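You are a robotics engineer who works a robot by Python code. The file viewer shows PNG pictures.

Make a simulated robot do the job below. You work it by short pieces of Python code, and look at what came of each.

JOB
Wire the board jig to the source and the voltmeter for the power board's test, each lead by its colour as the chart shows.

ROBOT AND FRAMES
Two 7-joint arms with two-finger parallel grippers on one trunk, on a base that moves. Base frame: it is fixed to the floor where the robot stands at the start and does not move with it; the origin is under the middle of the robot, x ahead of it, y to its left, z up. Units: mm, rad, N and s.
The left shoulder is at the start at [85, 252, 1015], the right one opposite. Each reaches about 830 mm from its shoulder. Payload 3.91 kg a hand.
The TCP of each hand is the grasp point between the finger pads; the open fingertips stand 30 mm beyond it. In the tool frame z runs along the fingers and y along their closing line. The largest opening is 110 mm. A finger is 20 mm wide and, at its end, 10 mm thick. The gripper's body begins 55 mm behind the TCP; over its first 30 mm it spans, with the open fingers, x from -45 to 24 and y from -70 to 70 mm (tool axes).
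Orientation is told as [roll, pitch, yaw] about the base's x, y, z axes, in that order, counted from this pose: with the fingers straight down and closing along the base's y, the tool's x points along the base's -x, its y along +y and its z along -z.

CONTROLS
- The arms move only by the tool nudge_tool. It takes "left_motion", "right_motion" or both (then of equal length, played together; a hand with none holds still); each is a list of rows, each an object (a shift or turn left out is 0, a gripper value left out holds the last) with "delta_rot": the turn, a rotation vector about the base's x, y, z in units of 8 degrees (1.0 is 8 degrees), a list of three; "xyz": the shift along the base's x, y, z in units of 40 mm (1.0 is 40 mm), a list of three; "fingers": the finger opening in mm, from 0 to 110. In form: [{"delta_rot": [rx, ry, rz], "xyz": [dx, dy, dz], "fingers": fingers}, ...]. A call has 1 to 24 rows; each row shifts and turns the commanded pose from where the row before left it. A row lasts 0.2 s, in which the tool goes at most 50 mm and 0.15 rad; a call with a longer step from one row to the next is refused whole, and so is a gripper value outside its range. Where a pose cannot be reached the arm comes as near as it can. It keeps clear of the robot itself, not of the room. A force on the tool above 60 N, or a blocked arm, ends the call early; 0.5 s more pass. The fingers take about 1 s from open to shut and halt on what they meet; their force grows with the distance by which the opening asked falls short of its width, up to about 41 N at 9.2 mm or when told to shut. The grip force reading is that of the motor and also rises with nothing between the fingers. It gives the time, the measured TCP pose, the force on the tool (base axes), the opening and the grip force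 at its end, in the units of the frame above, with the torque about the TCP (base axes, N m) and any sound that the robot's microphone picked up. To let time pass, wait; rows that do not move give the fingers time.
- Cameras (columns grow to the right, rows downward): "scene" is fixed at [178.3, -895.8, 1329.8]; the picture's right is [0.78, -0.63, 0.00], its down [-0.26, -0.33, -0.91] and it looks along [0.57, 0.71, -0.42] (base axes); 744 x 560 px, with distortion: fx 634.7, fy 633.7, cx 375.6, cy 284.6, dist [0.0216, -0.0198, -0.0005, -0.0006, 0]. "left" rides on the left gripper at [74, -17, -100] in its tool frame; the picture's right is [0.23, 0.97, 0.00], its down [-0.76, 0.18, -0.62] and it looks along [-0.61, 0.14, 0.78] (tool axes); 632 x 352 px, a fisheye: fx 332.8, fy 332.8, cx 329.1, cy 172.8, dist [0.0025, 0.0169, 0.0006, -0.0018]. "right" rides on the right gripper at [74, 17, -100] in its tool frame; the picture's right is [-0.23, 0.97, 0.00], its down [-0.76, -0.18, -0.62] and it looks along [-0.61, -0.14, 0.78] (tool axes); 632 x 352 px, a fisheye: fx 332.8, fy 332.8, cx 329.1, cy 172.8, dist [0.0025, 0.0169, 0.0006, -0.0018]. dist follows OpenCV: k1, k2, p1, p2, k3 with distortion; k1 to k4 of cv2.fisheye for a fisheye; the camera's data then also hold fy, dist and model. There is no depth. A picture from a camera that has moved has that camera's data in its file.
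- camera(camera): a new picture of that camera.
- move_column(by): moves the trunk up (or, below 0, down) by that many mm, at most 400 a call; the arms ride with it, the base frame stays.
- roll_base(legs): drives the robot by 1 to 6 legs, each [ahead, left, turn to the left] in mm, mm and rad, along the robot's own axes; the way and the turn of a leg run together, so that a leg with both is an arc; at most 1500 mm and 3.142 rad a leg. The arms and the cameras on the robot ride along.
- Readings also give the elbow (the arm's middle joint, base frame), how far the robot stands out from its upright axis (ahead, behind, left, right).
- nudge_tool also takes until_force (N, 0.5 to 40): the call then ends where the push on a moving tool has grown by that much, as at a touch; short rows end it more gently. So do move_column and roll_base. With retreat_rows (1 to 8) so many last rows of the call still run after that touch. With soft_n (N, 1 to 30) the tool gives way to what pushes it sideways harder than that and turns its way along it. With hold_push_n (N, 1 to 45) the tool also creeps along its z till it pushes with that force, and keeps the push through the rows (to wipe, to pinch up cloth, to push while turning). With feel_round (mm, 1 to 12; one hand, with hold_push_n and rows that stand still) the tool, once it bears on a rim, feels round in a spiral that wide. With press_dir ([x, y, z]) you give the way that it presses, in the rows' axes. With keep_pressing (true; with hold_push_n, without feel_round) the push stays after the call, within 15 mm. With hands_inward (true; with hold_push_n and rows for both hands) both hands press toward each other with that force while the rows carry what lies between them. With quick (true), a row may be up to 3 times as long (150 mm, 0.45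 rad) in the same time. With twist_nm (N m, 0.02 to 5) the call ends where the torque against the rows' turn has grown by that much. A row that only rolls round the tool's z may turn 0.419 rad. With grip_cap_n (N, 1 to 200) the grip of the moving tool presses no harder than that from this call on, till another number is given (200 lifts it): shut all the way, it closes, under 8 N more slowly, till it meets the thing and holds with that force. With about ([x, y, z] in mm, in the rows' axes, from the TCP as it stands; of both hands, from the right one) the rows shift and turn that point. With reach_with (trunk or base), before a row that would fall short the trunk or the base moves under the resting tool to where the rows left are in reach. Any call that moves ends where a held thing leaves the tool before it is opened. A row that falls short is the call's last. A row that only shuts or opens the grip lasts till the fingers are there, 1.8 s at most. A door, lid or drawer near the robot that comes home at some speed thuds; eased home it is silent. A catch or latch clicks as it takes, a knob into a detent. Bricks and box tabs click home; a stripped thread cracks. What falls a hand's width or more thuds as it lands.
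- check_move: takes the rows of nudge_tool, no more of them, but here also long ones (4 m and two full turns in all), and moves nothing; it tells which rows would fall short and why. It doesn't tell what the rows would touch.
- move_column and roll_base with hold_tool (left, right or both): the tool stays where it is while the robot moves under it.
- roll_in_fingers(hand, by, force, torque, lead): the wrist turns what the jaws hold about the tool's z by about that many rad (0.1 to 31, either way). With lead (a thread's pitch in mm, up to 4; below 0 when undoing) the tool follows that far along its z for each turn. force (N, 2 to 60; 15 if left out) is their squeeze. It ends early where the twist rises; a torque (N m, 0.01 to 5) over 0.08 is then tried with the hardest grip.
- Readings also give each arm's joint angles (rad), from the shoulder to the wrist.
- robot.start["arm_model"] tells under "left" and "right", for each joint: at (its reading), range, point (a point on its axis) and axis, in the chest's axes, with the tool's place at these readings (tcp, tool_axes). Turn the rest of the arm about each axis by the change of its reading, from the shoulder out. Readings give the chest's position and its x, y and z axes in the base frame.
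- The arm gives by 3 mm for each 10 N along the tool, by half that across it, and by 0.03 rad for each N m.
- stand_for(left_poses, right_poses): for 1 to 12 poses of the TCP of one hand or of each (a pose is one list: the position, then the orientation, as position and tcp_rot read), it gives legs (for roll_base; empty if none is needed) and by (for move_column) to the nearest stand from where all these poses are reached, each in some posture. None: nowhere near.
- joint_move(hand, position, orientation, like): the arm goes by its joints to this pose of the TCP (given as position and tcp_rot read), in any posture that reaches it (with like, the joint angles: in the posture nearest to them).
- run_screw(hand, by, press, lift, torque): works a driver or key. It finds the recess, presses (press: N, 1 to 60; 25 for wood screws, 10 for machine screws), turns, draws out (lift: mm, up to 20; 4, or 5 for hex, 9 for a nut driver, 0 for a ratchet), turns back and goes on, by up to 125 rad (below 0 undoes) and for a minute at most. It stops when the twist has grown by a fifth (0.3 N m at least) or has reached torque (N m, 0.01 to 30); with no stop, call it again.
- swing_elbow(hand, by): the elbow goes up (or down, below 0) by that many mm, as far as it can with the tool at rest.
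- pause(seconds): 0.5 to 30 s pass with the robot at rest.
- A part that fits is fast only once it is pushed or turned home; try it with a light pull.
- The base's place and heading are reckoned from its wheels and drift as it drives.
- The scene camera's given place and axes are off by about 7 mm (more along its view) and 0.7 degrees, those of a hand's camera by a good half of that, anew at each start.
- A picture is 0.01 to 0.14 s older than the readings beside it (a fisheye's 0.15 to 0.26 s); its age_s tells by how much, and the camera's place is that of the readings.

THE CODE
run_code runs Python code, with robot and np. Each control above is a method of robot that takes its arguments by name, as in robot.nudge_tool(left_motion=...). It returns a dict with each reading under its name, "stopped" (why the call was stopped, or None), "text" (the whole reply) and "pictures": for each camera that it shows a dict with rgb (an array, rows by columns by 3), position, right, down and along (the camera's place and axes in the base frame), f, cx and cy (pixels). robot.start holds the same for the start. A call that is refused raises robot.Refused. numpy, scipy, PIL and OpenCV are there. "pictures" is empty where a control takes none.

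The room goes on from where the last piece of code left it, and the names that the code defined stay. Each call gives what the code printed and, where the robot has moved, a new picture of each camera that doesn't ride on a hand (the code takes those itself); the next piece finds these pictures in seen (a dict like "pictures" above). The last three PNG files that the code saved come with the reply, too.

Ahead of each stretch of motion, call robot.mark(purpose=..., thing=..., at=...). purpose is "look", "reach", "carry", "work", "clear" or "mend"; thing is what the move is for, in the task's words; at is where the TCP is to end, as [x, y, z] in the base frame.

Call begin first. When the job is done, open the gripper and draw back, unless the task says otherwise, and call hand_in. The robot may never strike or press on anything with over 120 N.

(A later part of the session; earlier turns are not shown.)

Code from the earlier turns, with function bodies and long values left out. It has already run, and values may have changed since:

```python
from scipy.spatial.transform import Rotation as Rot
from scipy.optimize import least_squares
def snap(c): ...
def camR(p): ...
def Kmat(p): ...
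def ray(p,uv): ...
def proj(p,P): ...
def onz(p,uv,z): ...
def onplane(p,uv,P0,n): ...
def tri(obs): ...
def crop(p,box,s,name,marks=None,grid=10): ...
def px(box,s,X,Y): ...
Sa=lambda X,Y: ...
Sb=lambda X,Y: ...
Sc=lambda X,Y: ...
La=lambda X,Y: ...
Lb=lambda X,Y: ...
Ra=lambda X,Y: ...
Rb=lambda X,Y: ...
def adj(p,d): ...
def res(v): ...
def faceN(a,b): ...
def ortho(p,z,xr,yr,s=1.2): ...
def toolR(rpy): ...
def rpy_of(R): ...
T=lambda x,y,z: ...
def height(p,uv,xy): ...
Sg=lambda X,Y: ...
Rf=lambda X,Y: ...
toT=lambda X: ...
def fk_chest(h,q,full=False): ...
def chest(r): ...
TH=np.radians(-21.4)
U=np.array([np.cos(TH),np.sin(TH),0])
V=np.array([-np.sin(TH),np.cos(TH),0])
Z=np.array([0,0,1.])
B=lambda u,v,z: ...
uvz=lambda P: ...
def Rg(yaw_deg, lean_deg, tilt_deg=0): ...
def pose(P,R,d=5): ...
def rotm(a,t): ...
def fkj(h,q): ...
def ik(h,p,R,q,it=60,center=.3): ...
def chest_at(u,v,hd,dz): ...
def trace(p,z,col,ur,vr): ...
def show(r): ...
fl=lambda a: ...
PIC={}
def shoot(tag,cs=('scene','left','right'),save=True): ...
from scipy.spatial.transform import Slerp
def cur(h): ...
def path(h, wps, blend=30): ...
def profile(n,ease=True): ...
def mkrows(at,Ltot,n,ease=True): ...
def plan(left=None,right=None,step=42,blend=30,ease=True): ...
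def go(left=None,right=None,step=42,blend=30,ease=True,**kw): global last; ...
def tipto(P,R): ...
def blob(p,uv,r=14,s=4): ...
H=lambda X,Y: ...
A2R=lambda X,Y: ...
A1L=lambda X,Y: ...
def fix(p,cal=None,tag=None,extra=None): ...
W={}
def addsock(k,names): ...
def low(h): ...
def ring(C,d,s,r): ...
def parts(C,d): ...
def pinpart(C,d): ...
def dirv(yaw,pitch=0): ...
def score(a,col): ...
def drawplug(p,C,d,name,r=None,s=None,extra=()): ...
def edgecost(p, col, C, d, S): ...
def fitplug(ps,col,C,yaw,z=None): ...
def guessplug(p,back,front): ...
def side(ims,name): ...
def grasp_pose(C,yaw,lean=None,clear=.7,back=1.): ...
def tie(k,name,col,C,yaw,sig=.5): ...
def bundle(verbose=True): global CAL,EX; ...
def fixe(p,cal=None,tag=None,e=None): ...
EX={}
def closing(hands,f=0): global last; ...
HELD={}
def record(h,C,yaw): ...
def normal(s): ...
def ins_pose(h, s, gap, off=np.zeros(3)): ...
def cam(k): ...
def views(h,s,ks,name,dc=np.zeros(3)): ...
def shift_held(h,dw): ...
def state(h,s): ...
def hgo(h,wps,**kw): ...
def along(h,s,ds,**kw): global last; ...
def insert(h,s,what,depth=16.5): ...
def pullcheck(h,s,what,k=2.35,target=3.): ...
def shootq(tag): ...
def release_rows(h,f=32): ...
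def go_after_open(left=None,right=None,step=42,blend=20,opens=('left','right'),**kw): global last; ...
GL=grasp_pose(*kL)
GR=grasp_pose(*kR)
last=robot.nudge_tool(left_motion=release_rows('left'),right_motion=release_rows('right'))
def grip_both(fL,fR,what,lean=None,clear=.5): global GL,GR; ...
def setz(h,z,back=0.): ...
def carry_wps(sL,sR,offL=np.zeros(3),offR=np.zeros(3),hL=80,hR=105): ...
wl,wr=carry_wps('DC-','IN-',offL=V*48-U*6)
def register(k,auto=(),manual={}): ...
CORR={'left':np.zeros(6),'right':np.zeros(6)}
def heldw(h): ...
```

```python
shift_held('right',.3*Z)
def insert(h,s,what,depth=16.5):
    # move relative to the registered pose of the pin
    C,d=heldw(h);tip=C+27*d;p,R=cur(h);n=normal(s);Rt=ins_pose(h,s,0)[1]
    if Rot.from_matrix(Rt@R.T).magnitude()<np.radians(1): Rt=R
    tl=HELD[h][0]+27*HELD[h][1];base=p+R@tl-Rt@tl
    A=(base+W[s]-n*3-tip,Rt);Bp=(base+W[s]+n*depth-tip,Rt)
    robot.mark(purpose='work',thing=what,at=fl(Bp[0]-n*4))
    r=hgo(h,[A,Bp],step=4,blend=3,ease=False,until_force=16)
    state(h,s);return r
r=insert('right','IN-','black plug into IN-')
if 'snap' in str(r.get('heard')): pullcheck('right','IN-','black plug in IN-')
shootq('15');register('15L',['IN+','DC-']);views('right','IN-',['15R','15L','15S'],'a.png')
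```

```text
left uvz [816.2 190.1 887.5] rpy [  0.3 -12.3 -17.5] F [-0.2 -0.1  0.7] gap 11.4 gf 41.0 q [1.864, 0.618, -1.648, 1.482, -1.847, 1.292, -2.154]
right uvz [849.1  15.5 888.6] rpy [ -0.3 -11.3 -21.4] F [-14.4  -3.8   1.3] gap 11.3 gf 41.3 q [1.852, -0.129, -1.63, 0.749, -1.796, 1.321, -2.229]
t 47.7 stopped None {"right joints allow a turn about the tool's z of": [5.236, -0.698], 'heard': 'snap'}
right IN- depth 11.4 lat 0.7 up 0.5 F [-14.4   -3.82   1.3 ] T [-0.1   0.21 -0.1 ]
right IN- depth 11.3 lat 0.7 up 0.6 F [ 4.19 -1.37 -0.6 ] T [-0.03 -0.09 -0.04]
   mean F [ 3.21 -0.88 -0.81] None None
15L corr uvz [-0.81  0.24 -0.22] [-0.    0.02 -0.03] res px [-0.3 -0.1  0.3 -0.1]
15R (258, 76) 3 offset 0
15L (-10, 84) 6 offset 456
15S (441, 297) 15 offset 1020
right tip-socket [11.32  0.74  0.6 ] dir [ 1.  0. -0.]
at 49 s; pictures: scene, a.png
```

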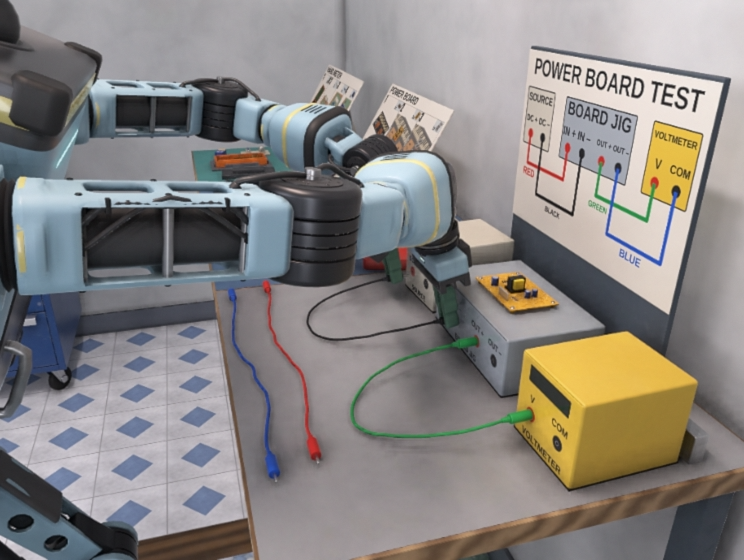

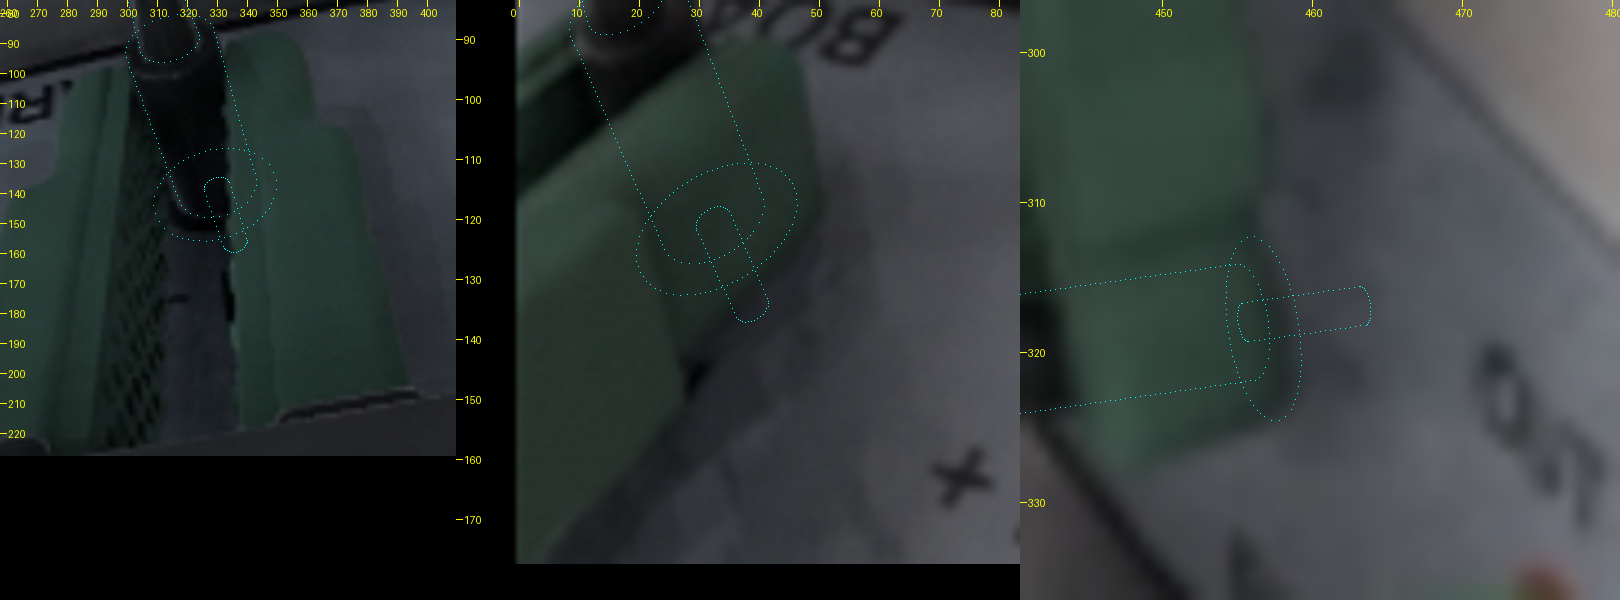

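```python
c_p,c_R=chest(last)
for h,s in(('right','IN+'),('left','OUT-')):
    for lean in(12,15,18,22):
        R=Rg(np.degrees(TH),lean);p=W[s]-normal(s)*10-R@np.array([0,0,26.5])
        q,err,mg,Ps=ik(h,c_R.T@(p-c_p),c_R.T@R,last[h+'_joint angles'],center=0);print(h,s,lean,q,round(err,1),round(mg,2))
ps=fix(PIC['15S'])
rR=fitplug([ps],'red',W['redR'],np.radians(-111))
rL=fitplug([cam('6L'),cam('7L')],'red',W['redL'],np.radians(68))
side([drawplug(ps,rR[0],dirv(rR[1]),None),drawplug(ps,rL[0],dirv(rL[1]),None),drawplug(cam('7L'),rL[0],dirv(rL[1]),None)],'a.png')
```

```text
right IN+ 12 [ 1.83 -0.4  -1.61  0.27 -1.78  1.28 -2.41] 30.0 0.0
right IN+ 15 [ 1.84 -0.32 -1.64  0.52 -1.83  1.27 -2.25] 0.0 0.08
right IN+ 18 [ 1.85 -0.27 -1.67  0.66 -1.88  1.24 -2.15] 0.0 0.14
right IN+ 22 [ 1.85 -0.22 -1.7   0.78 -1.94  1.21 -2.04] 0.0 0.18
left OUT- 12 [ 1.83 -0.4  -1.59  0.27 -1.8   1.28 -2.4 ] 28.3 0.0
left OUT- 15 [ 1.83 -0.32 -1.62  0.52 -1.85  1.27 -2.24] 0.0 0.08
left OUT- 18 [ 1.84 -0.26 -1.64  0.66 -1.91  1.25 -2.15] 0.0 0.14
left OUT- 22 [ 1.84 -0.22 -1.66  0.78 -1.99  1.23 -2.04] 0.0 0.19
red uvz [ 603.19 -175.6   825.4 ] yaw -112.4 rel bench -91.0
red uvz [610.28 284.42 825.4 ] yaw 68.5 rel bench 89.9
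at 49 s; pictures: a.png
```

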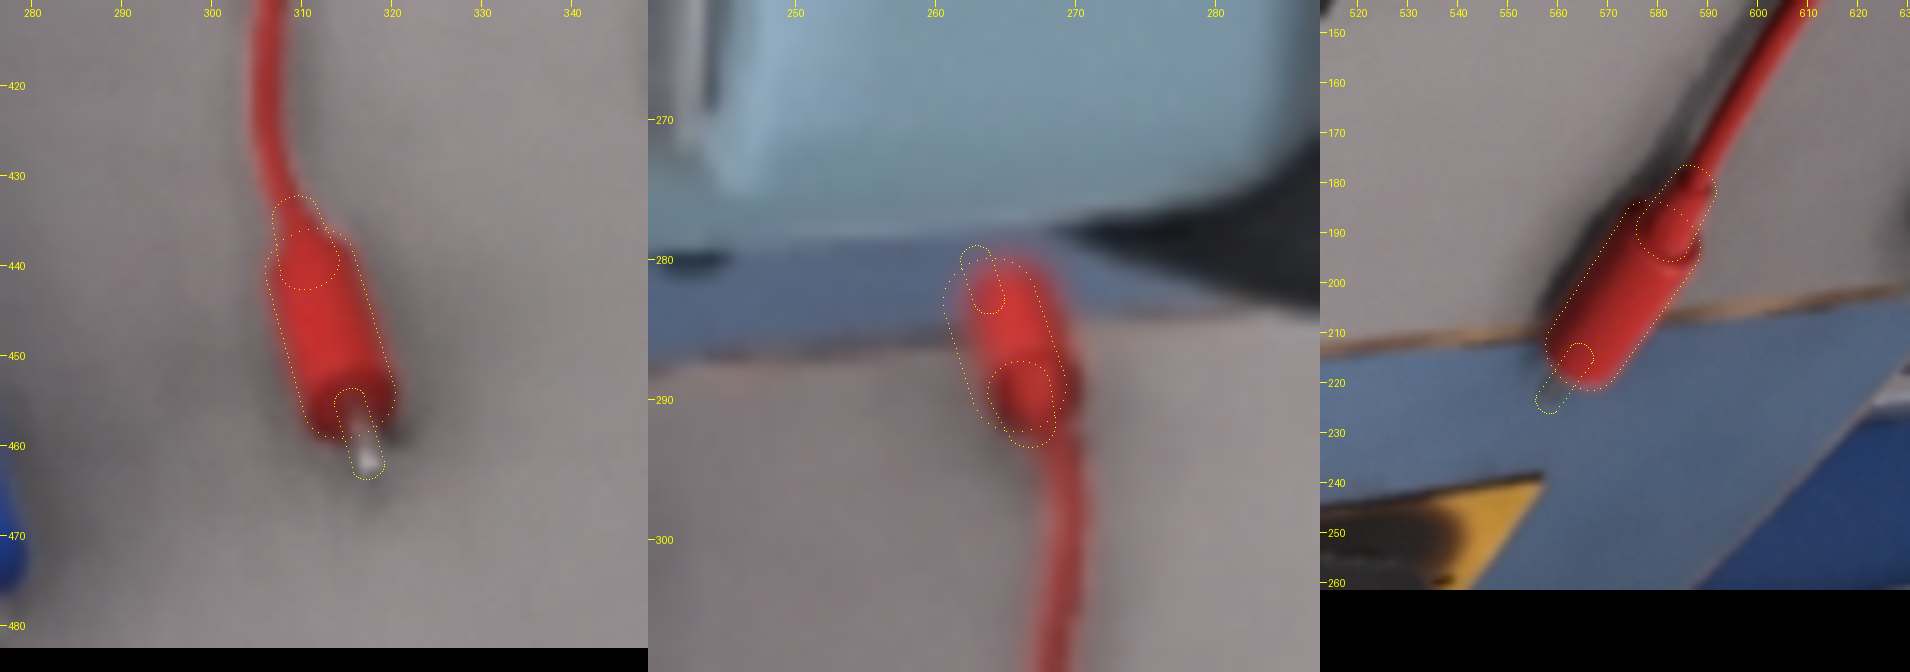

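```python
GRr=grasp_pose(*rR,lean=18)
pr_,Rr=cur('right')
robot.mark(purpose='clear',thing='black plug in IN-',at=fl(pr_+32*Z-10*U))
last=robot.nudge_tool(right_motion=release_rows('right'));show(last)
pr_,Rr=cur('right')
wr=[(pr_+34*Z-10*U,Rr,32),(pr_+40*Z-70*U-50*V,Rg(-30,14),32),(GRr[0]+45*Z+40*U+20*V,Rg(-100,17),32),(GRr[0]+30*Z,GRr[1],32)]
IL=ins_pose('left','DC-',9)
wl=[(ins_pose('left','DC-',14)[0]+V*10,IL[1]),IL]
print(robot.check_move(**plan(left=wl,right=wr))['text'])
robot.mark(purpose='carry',thing='black plug to DC-',at=fl(IL[0]))
r=go(left=wl,right=wr,step=42,blend=18)
shoot('16')
```

```text
left uvz [819.1 189.9 885.8] rpy [  0.3 -12.2 -17.6] F [ 0.1  0.2 -0.3] gap 11.4 gf 41.1 q [1.864, 0.618, -1.648, 1.482, -1.847, 1.292, -2.155]
right uvz [846.5  16.1 887.4] rpy [ -0.1 -12.3 -21.1] F [-1.4 -0.1 -0.3] gap 32.3 gf 0.1 q [1.855, -0.101, -1.639, 0.817, -1.813, 1.314, -2.189]
t 49.4 stopped None {'left_mean force': [-0.04, 0.35, -0.48], 'right_mean force': [0.94, -0.39, -0.28], "right joints allow a turn about the tool's z of": [5.236, -0.698]}
every row is in reach
left uvz [824.9 142.8 888. ] rpy [  0.1 -11.7 -17.5] F [-0.9  0.4  0.2] gap 11.4 gf 40.3 q [1.876, 0.499, -1.66, 1.414, -1.831, 1.304, -2.105]
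right uvz [ 603.9 -167.1  881. ] rpy [  -0.1  -17.9 -112.6] F [-0.1  0.6 -0.2] gap 32.3 gf 0.0 q [1.829, 0.52, -1.717, 2.061, -1.803, 1.751, 0.01]
t 53.0 stopped None {"left joints allow a turn about the tool's z of": [0.873, -5.585], "right joints allow a turn about the tool's z of": [2.967, -2.967]}
at 53 s; pictures: scene, scene.png, left.png, right.png
```

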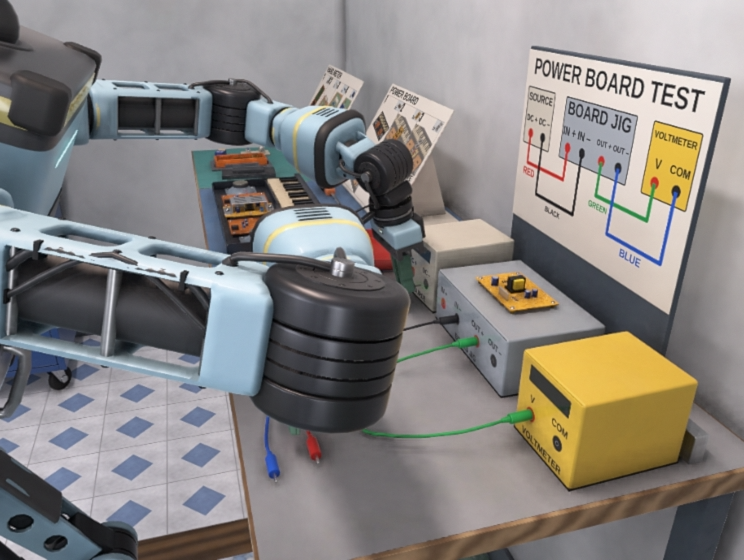

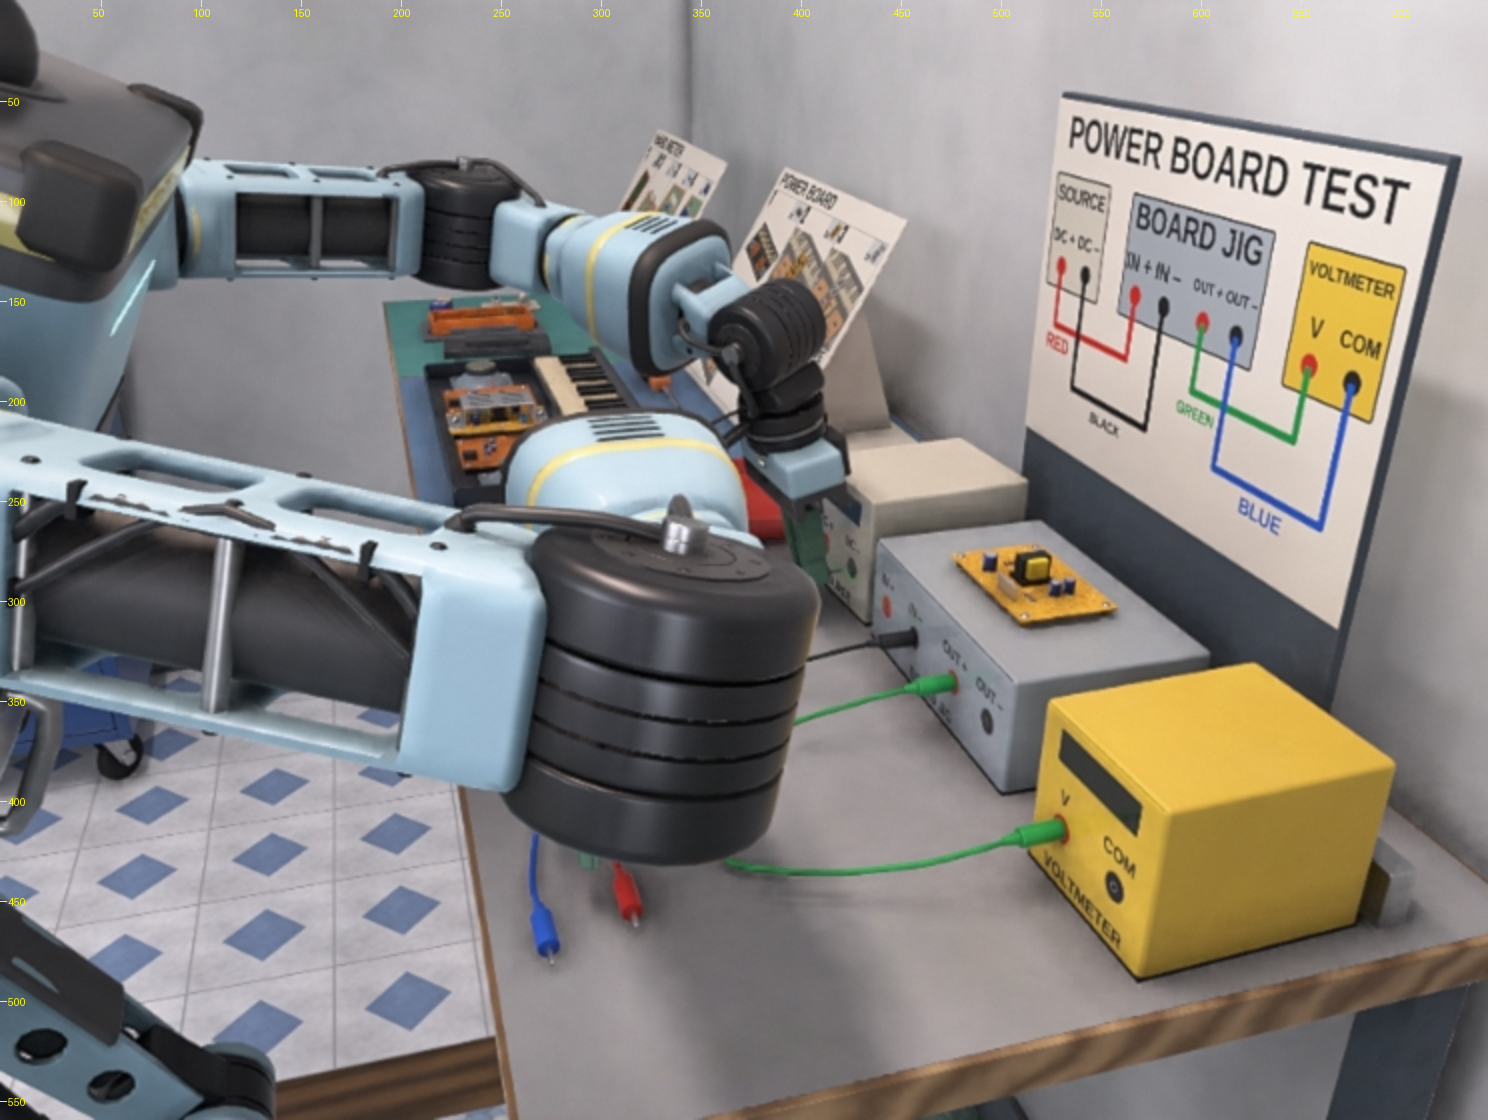

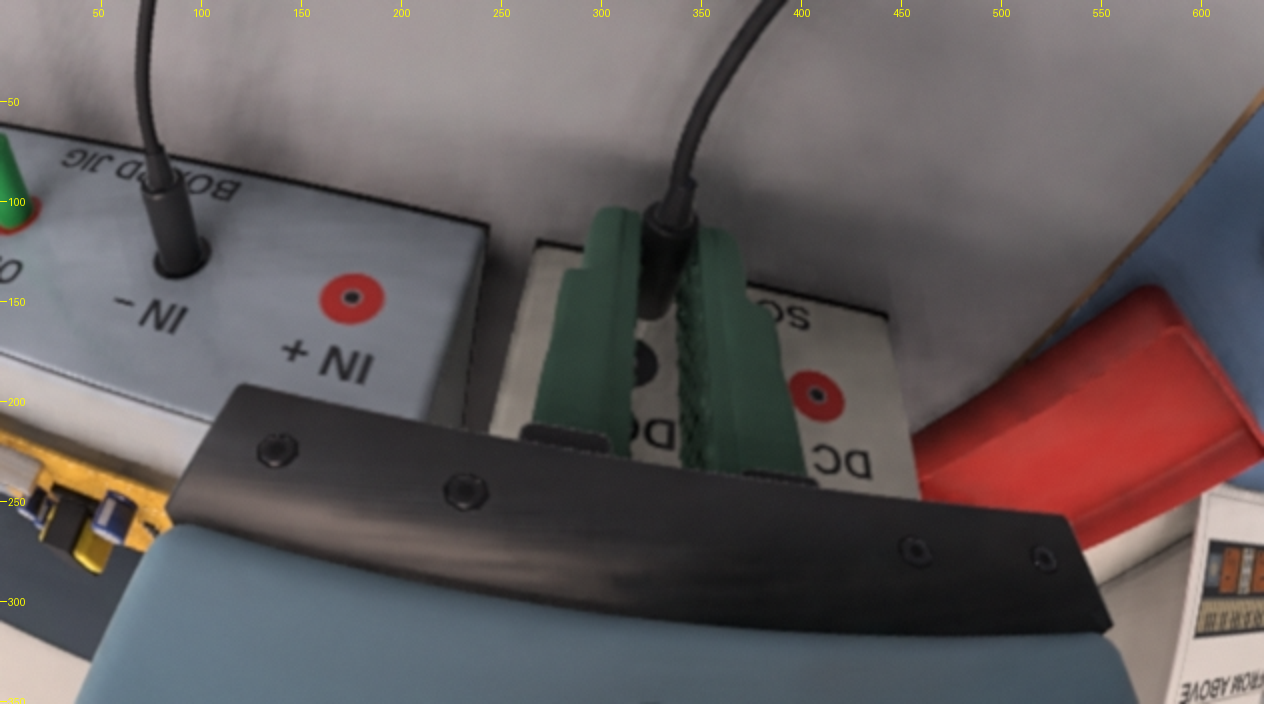

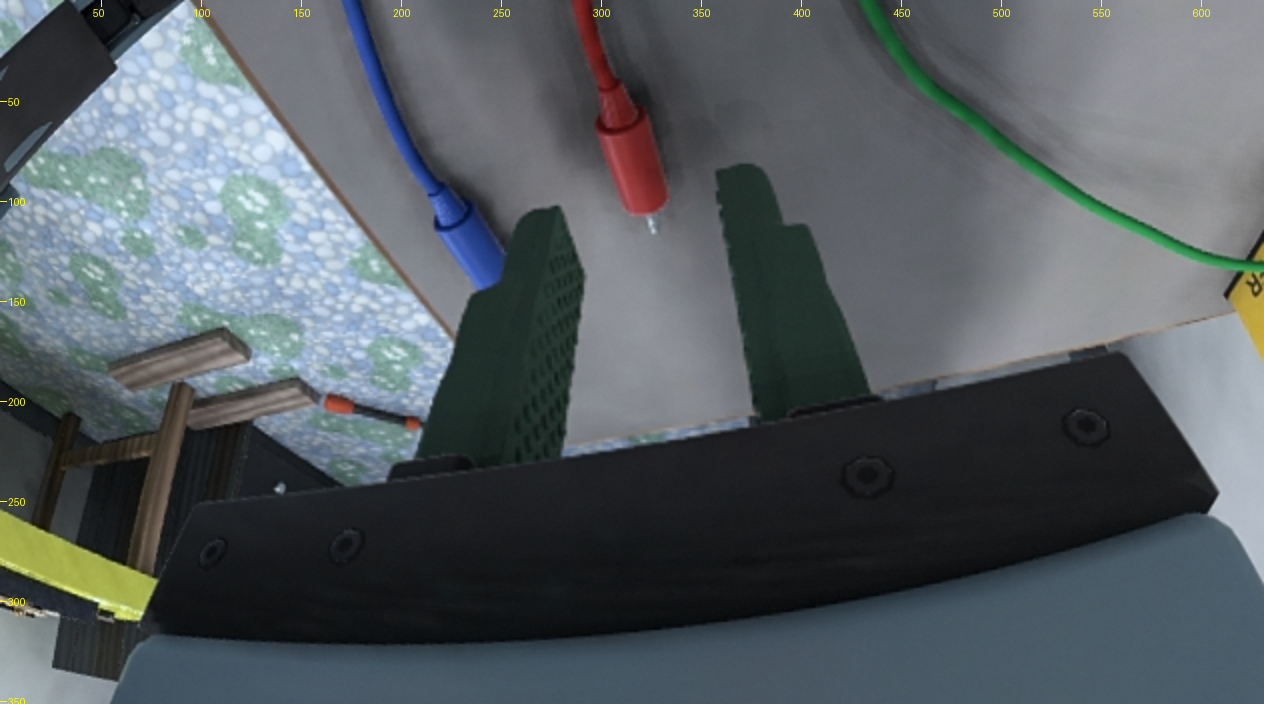

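```python
register('16L',['IN+'],{'DC+':H(817,395.5)})
CORR['left']=EX['16L'];CORR['right']=np.zeros(6)
views('left','DC-',['16L','16S'],'a.png')
```

```text
16L corr uvz [-0.1   1.85 -1.11] [0.06 0.   0.04] res px [ 0.4 -0.  -0.  -0. ]
16L (253, 98) 4 offset 0
16S (400, 265) 16 offset 544
left tip-socket [-9.52  1.2   0.2 ] dir [ 1.    0.07 -0.  ]
at 53 s; pictures: a.png
```

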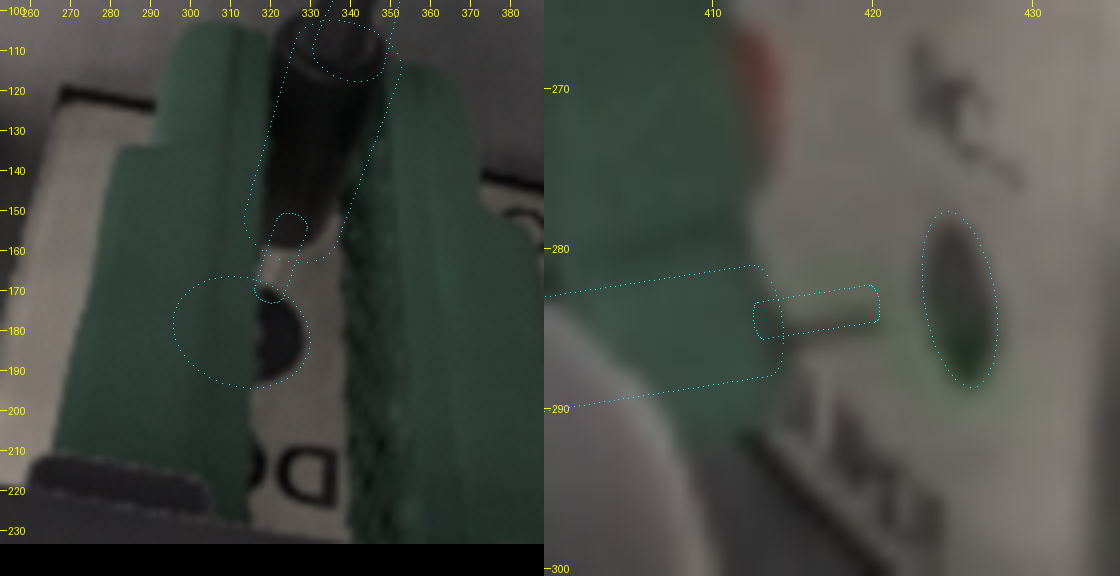

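```python
MOUNT={}
for h in('left','right'):
    ks=[k for k in PIC if PIC[k]['cam']==h]
    Ps=np.array([PIC[k]['tR'].T@(PIC[k]['position']-PIC[k]['tp']) for k in ks])
    Rs=Rot.from_matrix([PIC[k]['tR'].T@camR(PIC[k]).T for k in ks])
    MOUNT[h]=(np.median(Ps,0),Rs.mean().as_matrix());print(h,MOUNT[h][0],Ps.std(0),Ps[-1],np.degrees((Rs*Rs.mean().inv()).magnitude()).round(2))
MOUNT['left']=(np.array([74,-17,-100.])*.0+np.mean([PIC[k]['tR'].T@(PIC[k]['position']-PIC[k]['tp']) for k in PIC if PIC[k]['cam']=='left'],0),MOUNT['left'][1])
MOUNT['right']=(np.mean([PIC[k]['tR'].T@(PIC[k]['position']-PIC[k]['tp']) for k in PIC if PIC[k]['cam']=='right'],0),MOUNT['right'][1])
print(MOUNT['left'][0],MOUNT['right'][0])
def picpose(k):
    p=PIC[k];mp,mR=MOUNT[p['cam']];R=camR(p).T@mR.T;t=p['position']-R@mp
    e=EX.get(k,np.zeros(6));return t+e[:3],Rot.from_rotvec(e[3:]).as_matrix()@R
REF={}
def heldw(h):
    if h in REF and REF[h][1] is last: p,R=picpose(REF[h][0])
    else: p,R=cur(h)
    return p+R@HELD[h][0],R@HELD[h][1]
REF['left']=('16L',last)
views('left','DC-',['16L','16S'],'a.png')
```

```text
left [  73.57  -18.18 -101.01] [0.99 0.64 0.99] [  74.28  -19.14 -101.69] [0.05 0.09 0.16 0.08 0.13 0.14 0.12 0.06 0.11 0.07 0.1  0.06 0.17 0.19 0.15 0.16]
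right [ 73.8   16.5  -98.89] [0.7  0.62 0.91] [ 74.13  16.64 -98.95] [0.18 0.12 0.19 0.09 0.14 0.31 0.15 0.08 0.13 0.19 0.13 0.05 0.2  0.11 0.05 0.13]
[  73.38  -18.31 -101.06] [ 73.83  16.59 -98.77]
16L (250, 96) 4 offset 0
16S (400, 265) 16 offset 552
left tip-socket [-10.35   0.16   0.73] dir [ 1.    0.07 -0.  ]
at 53 s; pictures: a.png
```

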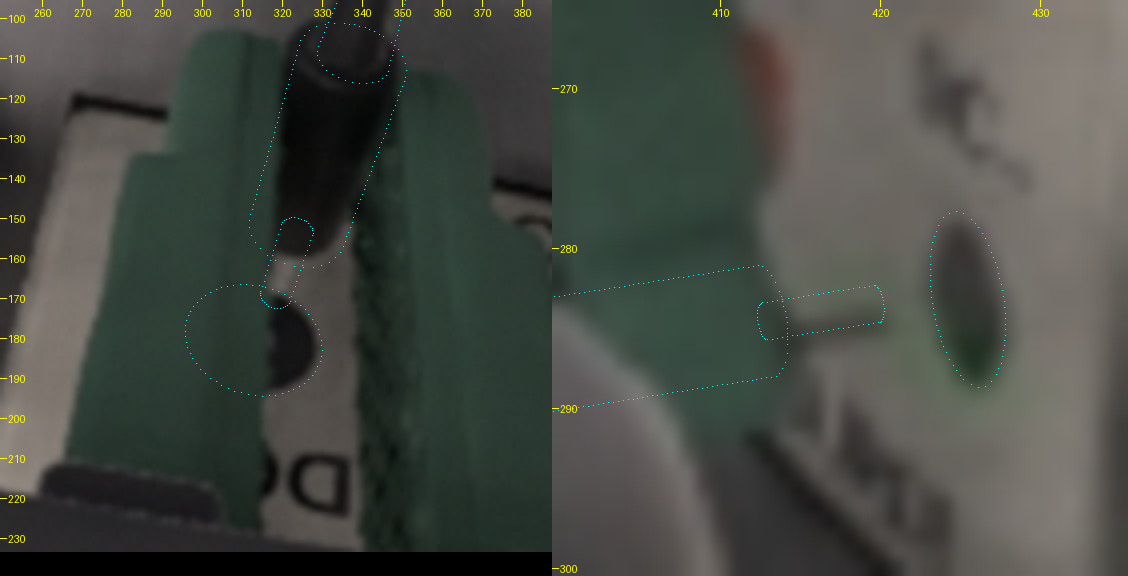

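```python
shift_held('left',-.5*Z-.3*V)
r=insert('left','DC-','black plug into DC-',depth=15.5)
if 'snap' in str(r.get('heard')): pullcheck('left','DC-','black plug in DC-')
shootq('17');REF['left']=('17L',last);register('17L',['IN+']);views('left','DC-',['17L','17S'],'a.png')
```

```text
left uvz [848.5 144.5 888. ] rpy [  0.2 -11.3 -17.3] F [-11.5   1.7   2.8] gap 11.4 gf 40.7 q [1.873, 0.445, -1.648, 1.276, -1.801, 1.302, -2.19]
right uvz [ 602.2 -166.8  881.2] rpy [   0.1  -17.9 -112.4] F [ 0.4 -0.7 -0.2] gap 32.3 gf 0.0 q [1.829, 0.52, -1.717, 2.059, -1.803, 1.752, 0.007]
t 54.8 stopped None {"left joints allow a turn about the tool's z of": [0.698, -5.585], 'heard': 'snap'}
left DC- depth 14.0 lat -0.1 up 0.6 F [-11.52   1.71   2.8 ] T [0.06 0.11 0.04]
left DC- depth 14.0 lat -0.1 up 0.7 F [ 6.08  1.2  -0.7 ] T [ 0.09 -0.09  0.01]
   mean F [ 4.91  1.59 -0.83] None None
17L corr uvz [-0.45 -0.49 -0.24] [ 0.01  0.01 -0.02] res px [-0.1 -0.1]
17L (250, 96) 4 offset 0
17S (413, 264) 16 offset 552
left tip-socket [13.44  1.04  0.26] dir [1.   0.07 0.  ]
at 56 s; pictures: scene, a.png
```

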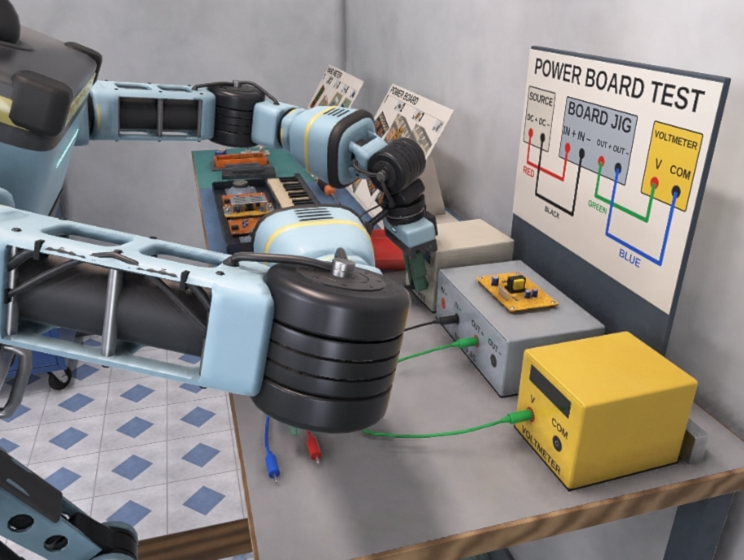

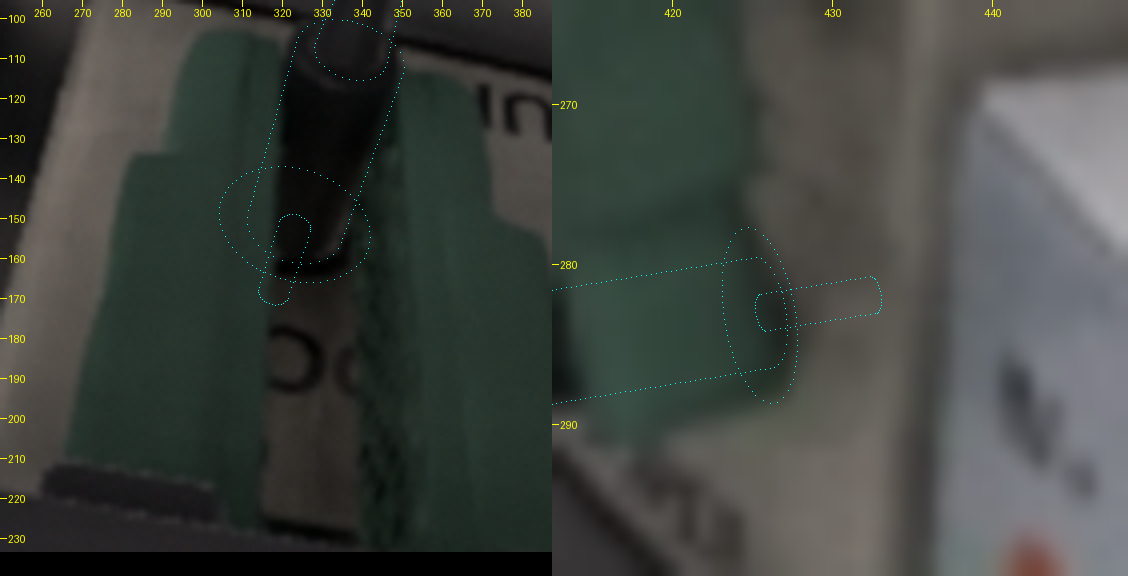

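```python
rL=(rL[0]+1.5*U,rL[1]);GLr=grasp_pose(*rL)
pl_,Rl=cur('left')
robot.mark(purpose='clear',thing='black plug in DC-',at=fl(pl_+32*Z-10*U))
last=robot.nudge_tool(left_motion=[{'xyz':fl(normal('DC-')*1.5/40),'fingers':32},{'fingers':32}]);show(last)
pl_,Rl=cur('left')
wl=[(pl_+34*Z-10*U,Rl,32),(pl_+38*Z-70*U+35*V,Rg(0,12),32),(GLr[0]+40*Z+35*U-15*V,Rg(55,12),32),(GLr[0]+30*Z,GLr[1],32)]
print(robot.check_move(**plan(left=wl))['text'])
robot.mark(purpose='reach',thing='red lead plugs',at=fl(GLr[0]))
r=go(left=wl,step=42,blend=18)
shoot('18')
pl=cam('18L');pr=cam('18R')
rL=fitplug([pl],'red',*rL);rR=fitplug([pr],'red',*rR)
side([drawplug(pl,rL[0],dirv(rL[1]),None),drawplug(pr,rR[0],dirv(rR[1]),None)],'a.png')
```

```text
left uvz [846.1 143.7 887.5] rpy [ -0.3 -11.8 -17.3] F [-0.1 -0.   0.1] gap 32.3 gf 0.1 q [1.871, 0.454, -1.646, 1.295, -1.812, 1.293, -2.176]
right uvz [ 602.6 -166.6  881.3] rpy [  -0.1  -17.9 -112.4] F [-0.4 -0.1  0.1] gap 32.3 gf 0.2 q [1.829, 0.52, -1.717, 2.059, -1.803, 1.752, 0.007]
t 56.3 stopped None {"left joints allow a turn about the tool's z of": [0.698, -5.585]}
every row is in reach
left uvz [612.3 278.5 881.1] rpy [  0.2 -12.1  68.6] F [ 0.7  1.2 -0.5] gap 32.3 gf 0.1 q [1.78, 1.04, -1.649, 2.178, -1.888, 1.616, -0.401]
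right uvz [ 602.7 -166.5  881.3] rpy [  -0.1  -17.9 -112.4] F [ 0.3  0.  -0.1] gap 32.3 gf 0.0 q [1.827, 0.52, -1.717, 2.058, -1.803, 1.751, 0.007]
t 59.6 stopped None {"left joints allow a turn about the tool's z of": [2.618, -3.491]}
red uvz [606.35 285.21 825.4 ] yaw 68.8 rel bench 90.2
red uvz [ 604.76 -179.52  825.4 ] yaw -112.4 rel bench -91.0
at 60 s; pictures: scene, left.png, right.png, a.png
```

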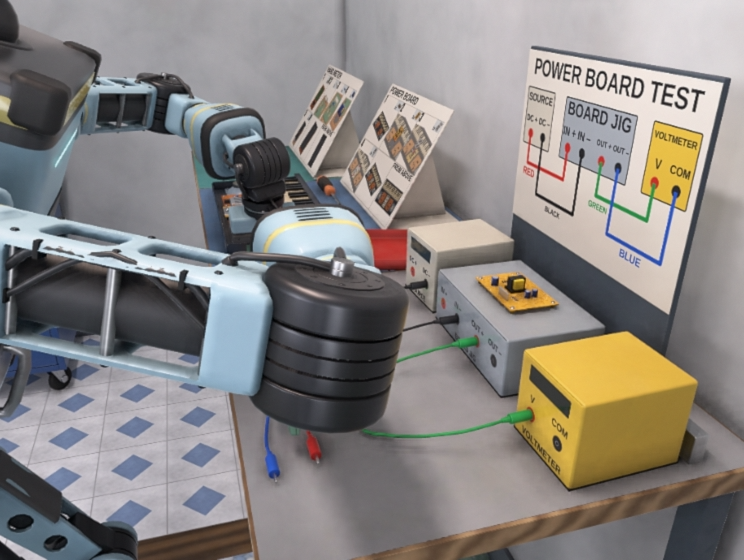

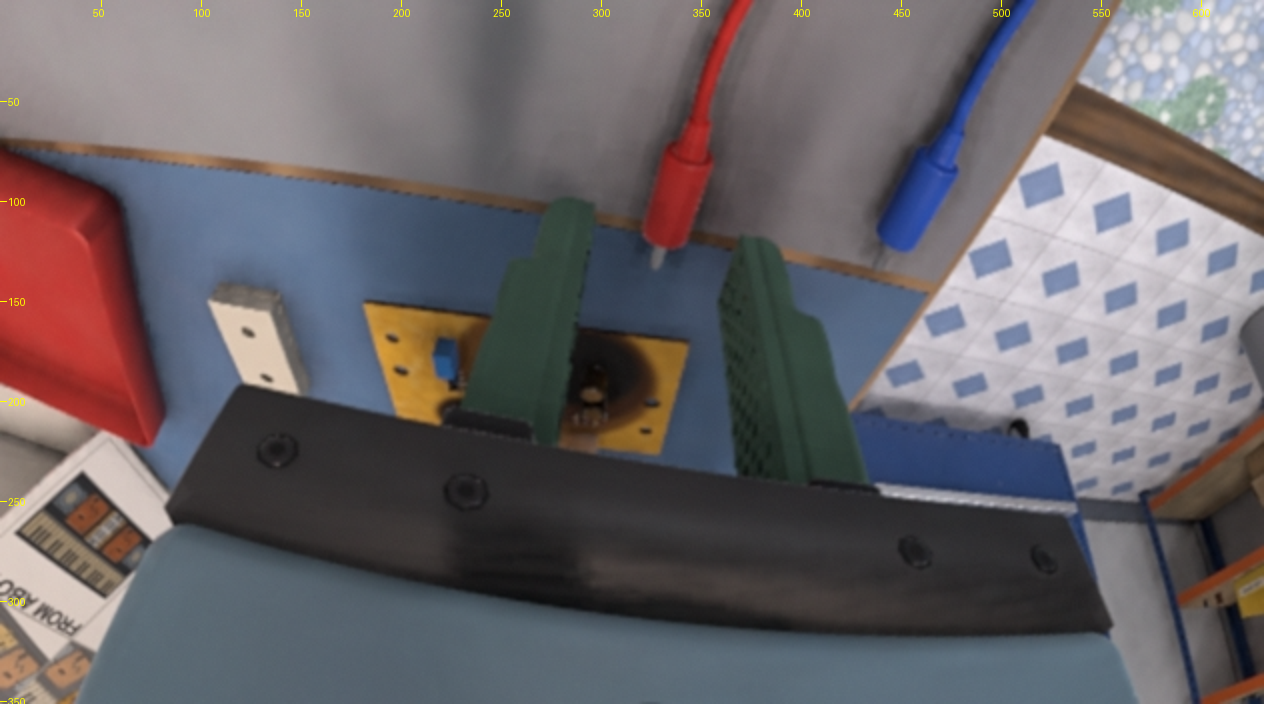

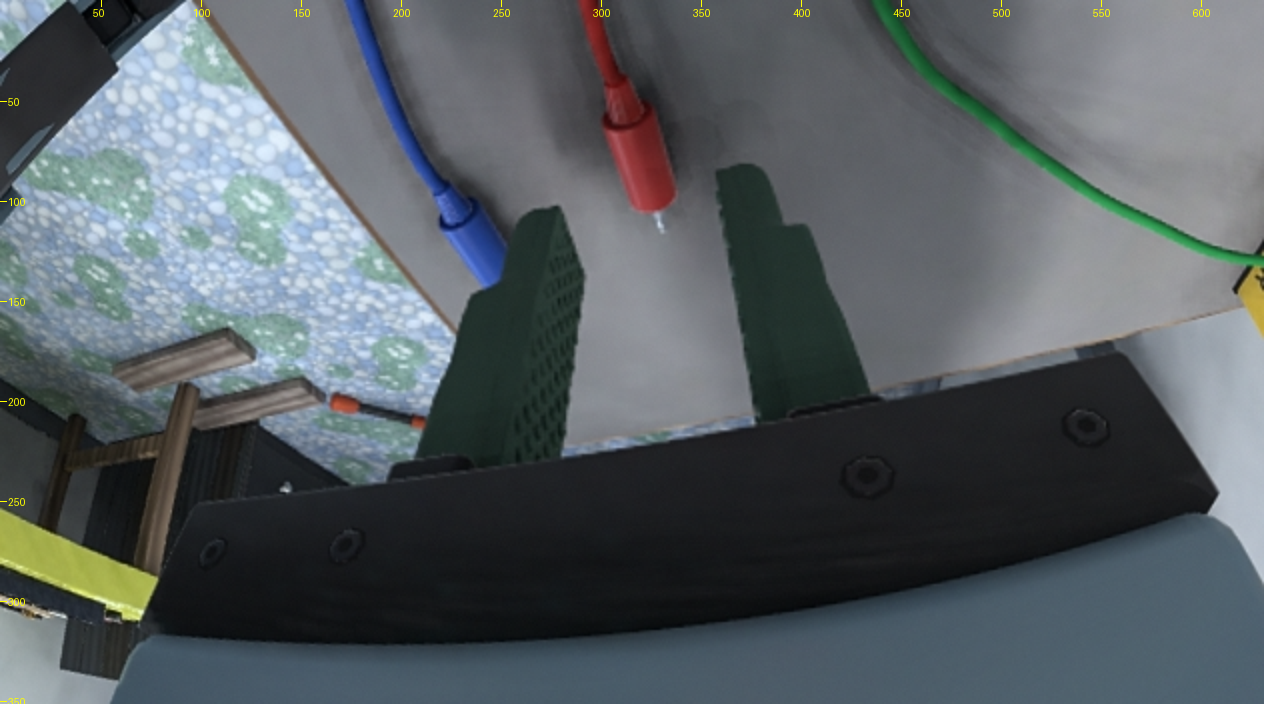

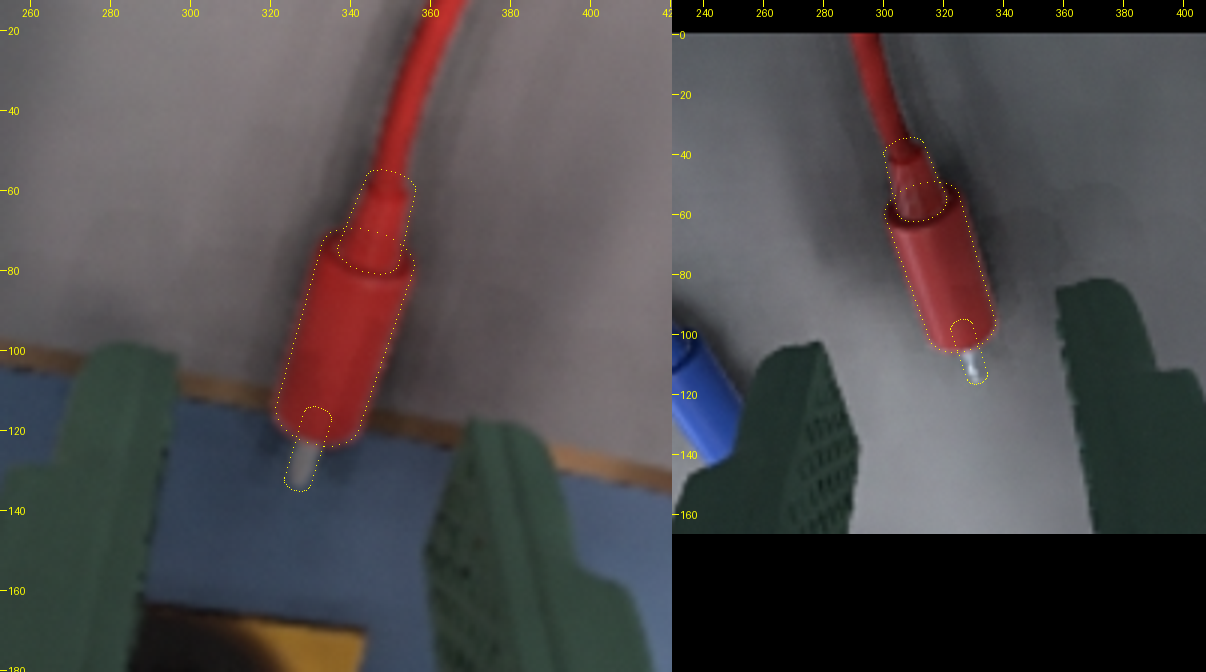

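```python
def grip_both(fL,fR,what,leanL=12,leanR=12):
    global GL,GR,last
    GL=grasp_pose(*fL,clear=.5 if leanL<15 else .2,lean=leanL,back=1.5);GR=grasp_pose(*fR,clear=.5 if leanR<15 else .2,lean=leanR,back=1.5)
    robot.mark(purpose='reach',thing=what,at=fl(GR[0]))
    go(left=[(GL[0]+12*Z,GL[1],28),(GL[0],GL[1],28)],right=[(GR[0]+12*Z,GR[1],28),(GR[0],GR[1],28)],step=18,blend=6)
    print(low('left'),low('right'),uvz(GL[0]),uvz(GR[0]))
    rows={}
    for h in('left','right'):
        F=last[h+'_force'][2];dz=float(np.clip(819.7-low(h),-2.2,0))
        if F>1.5: dz=max(F-2.5,0)*.3
        rows[h+'_motion']=[{'xyz':[0,0,dz/40],'fingers':0}]+[{'fingers':0}]*3;print(h,'dz',dz)
    last=robot.nudge_tool(**rows);show(last);print(low('left'),low('right'))
    record('left',*fL);record('right',*fR);HELD['left'][0][1]=1.0;HELD['right'][0][1]=1.2
grip_both(rL,rR,'red lead plugs',12,18)
shootq('19');REF={'left':('19L',last),'right':('19R',last)}
side([drawplug(cam('19'+h[0].upper()),*heldw(h),None,r=70,s=5) for h in('left','right')],'b.png')
```

```text
left uvz [605.1 276.4 850.5] rpy [ -0.1 -11.9  68.9] F [ 0.6 -0.7  0.1] gap 28.3 gf 0.1 q [1.745, 1.03, -1.71, 2.166, -1.957, 1.552, -0.372]
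right uvz [ 604.8 -170.4  851.7] rpy [   0.1  -17.9 -112.4] F [0.3 0.1 2.6] gap 28.4 gf 0.2 q [1.78, 0.522, -1.756, 2.021, -1.871, 1.709, -0.014]
t 60.5 stopped None {"left joints allow a turn about the tool's z of": [2.618, -3.491], "right joints allow a turn about the tool's z of": [3.142, -2.967]}
819.0579746431152 820.0554241570029 [606.37 278.2  851.32] [ 604.93 -169.64  851.22]
left dz 0.0
right dz 0.030000000000000027
left uvz [604.9 276.4 850.5] rpy [ -0.1 -11.9  68.9] F [ 1.3  0.1 -0.4] gap 11.5 gf 40.5 q [1.745, 1.03, -1.71, 2.168, -1.957, 1.552, -0.372]
right uvz [ 604.6 -170.2  851.7] rpy [   0.1  -17.9 -112.4] F [-0.4  0.3  4. ] gap 11.5 gf 40.8 q [1.78, 0.522, -1.756, 2.023, -1.869, 1.709, -0.014]
t 61.6 stopped None {'left_mean force': [0.29, -0.24, 0.23], 'right_mean force': [-0.34, -0.08, 3.61], "left joints allow a turn about the tool's z of": [2.618, -3.491], "right joints allow a turn about the tool's z of": [3.142, -2.967]}
819.0661935871221 820.0634636048912
left held [-3.47  0.   26.39] 11.917560098415077
right held [-0.74  0.   27.88] 17.933598034497265
at 62 s; pictures: scene, b.png
```

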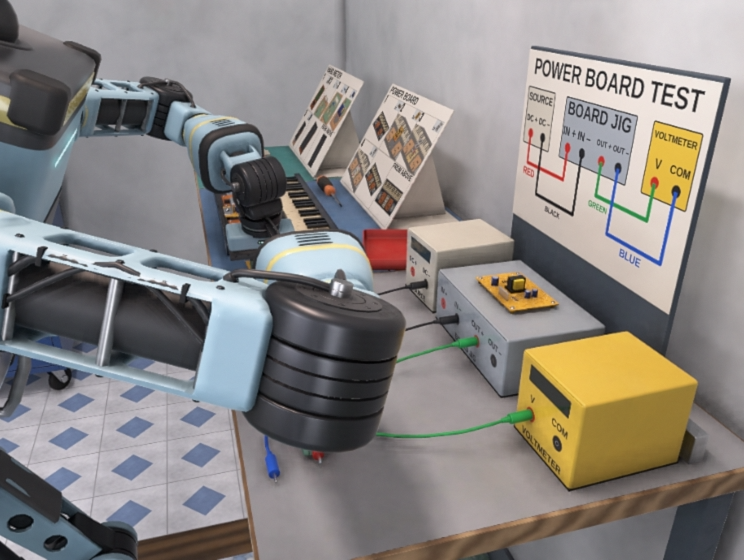

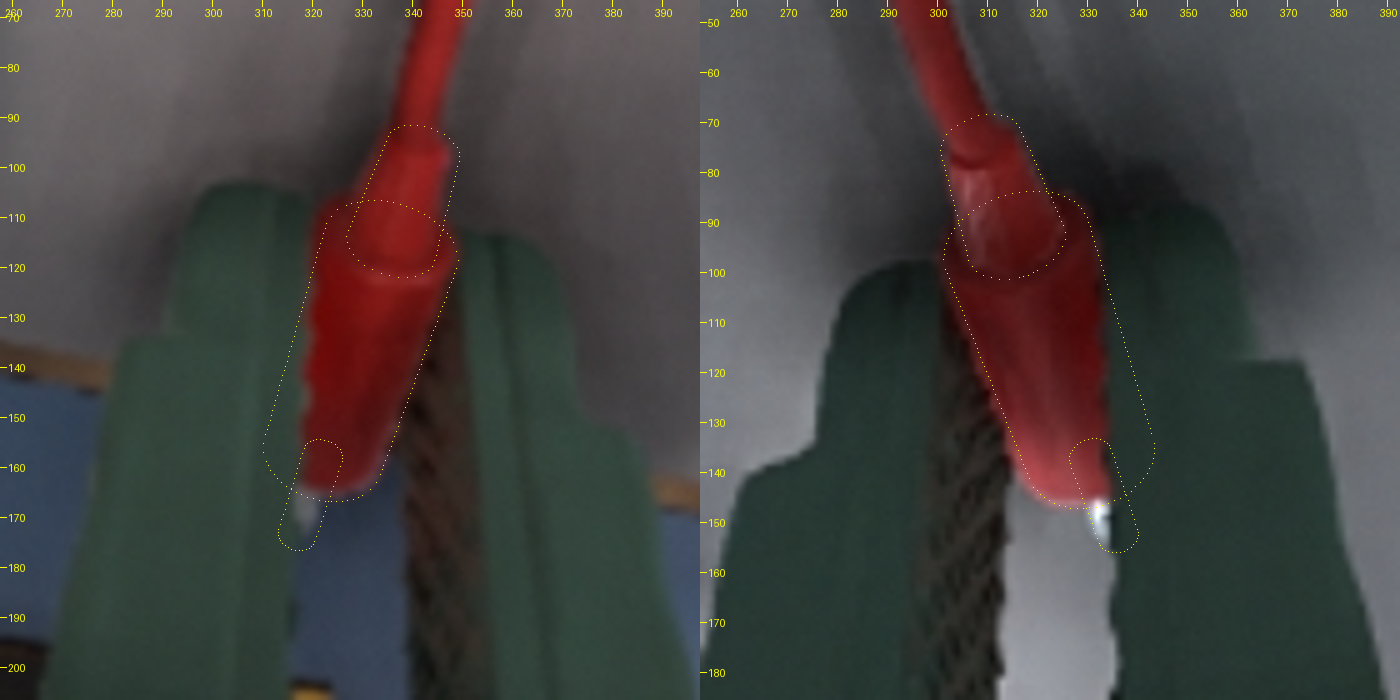

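```python
setz('left',26.8,1.0);setz('right',27.3)
wl,wr=carry_wps('DC+','IN+',offL=V*48-U*4,hL=85,hR=110)
print([uvz(w[0]).round() for w in wl],[uvz(w[0]).round() for w in wr])
t=robot.check_move(**plan(left=wl,right=wr,step=36))['text'];print(t)
assert 'every row is in reach' in t
robot.mark(purpose='carry',thing='red lead plugs',at=fl(wr[-1][0]))
r=go(left=wl,right=wr,step=36,blend=30)
shoot('20');REF={'left':('20L',last),'right':('20R',last)}
```

```text
left [-2.75  1.   26.59]
right [-0.4  1.2 27.3]
[array([605., 276., 902.]), array([756., 259., 936.]), array([789., 245., 892.]), array([814., 246., 886.])] [array([ 605., -170.,  918.]), array([762., -39., 962.]), array([797.,  69., 893.]), array([822.,  69., 887.])]
every row is in reach
left uvz [816.3 247.9 887.2] rpy [ -0.1 -11.7 -17.4] F [ 0.5  0.3 -0.6] gap 11.5 gf 41.1 q [1.862, 0.742, -1.639, 1.499, -1.815, 1.274, -2.262]
right uvz [821.5  69.2 886.8] rpy [  0.1 -18.  -21.7] F [0.5 0.9 0. ] gap 11.4 gf 41.1 q [1.883, -0.185, -1.737, 0.885, -1.852, 1.25, -1.993]
t 65.7 stopped None {"left joints allow a turn about the tool's z of": [0.698, -5.411], "right joints allow a turn about the tool's z of": [5.236, -0.873]}
at 66 s; pictures: scene, scene.png, left.png, right.png
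```

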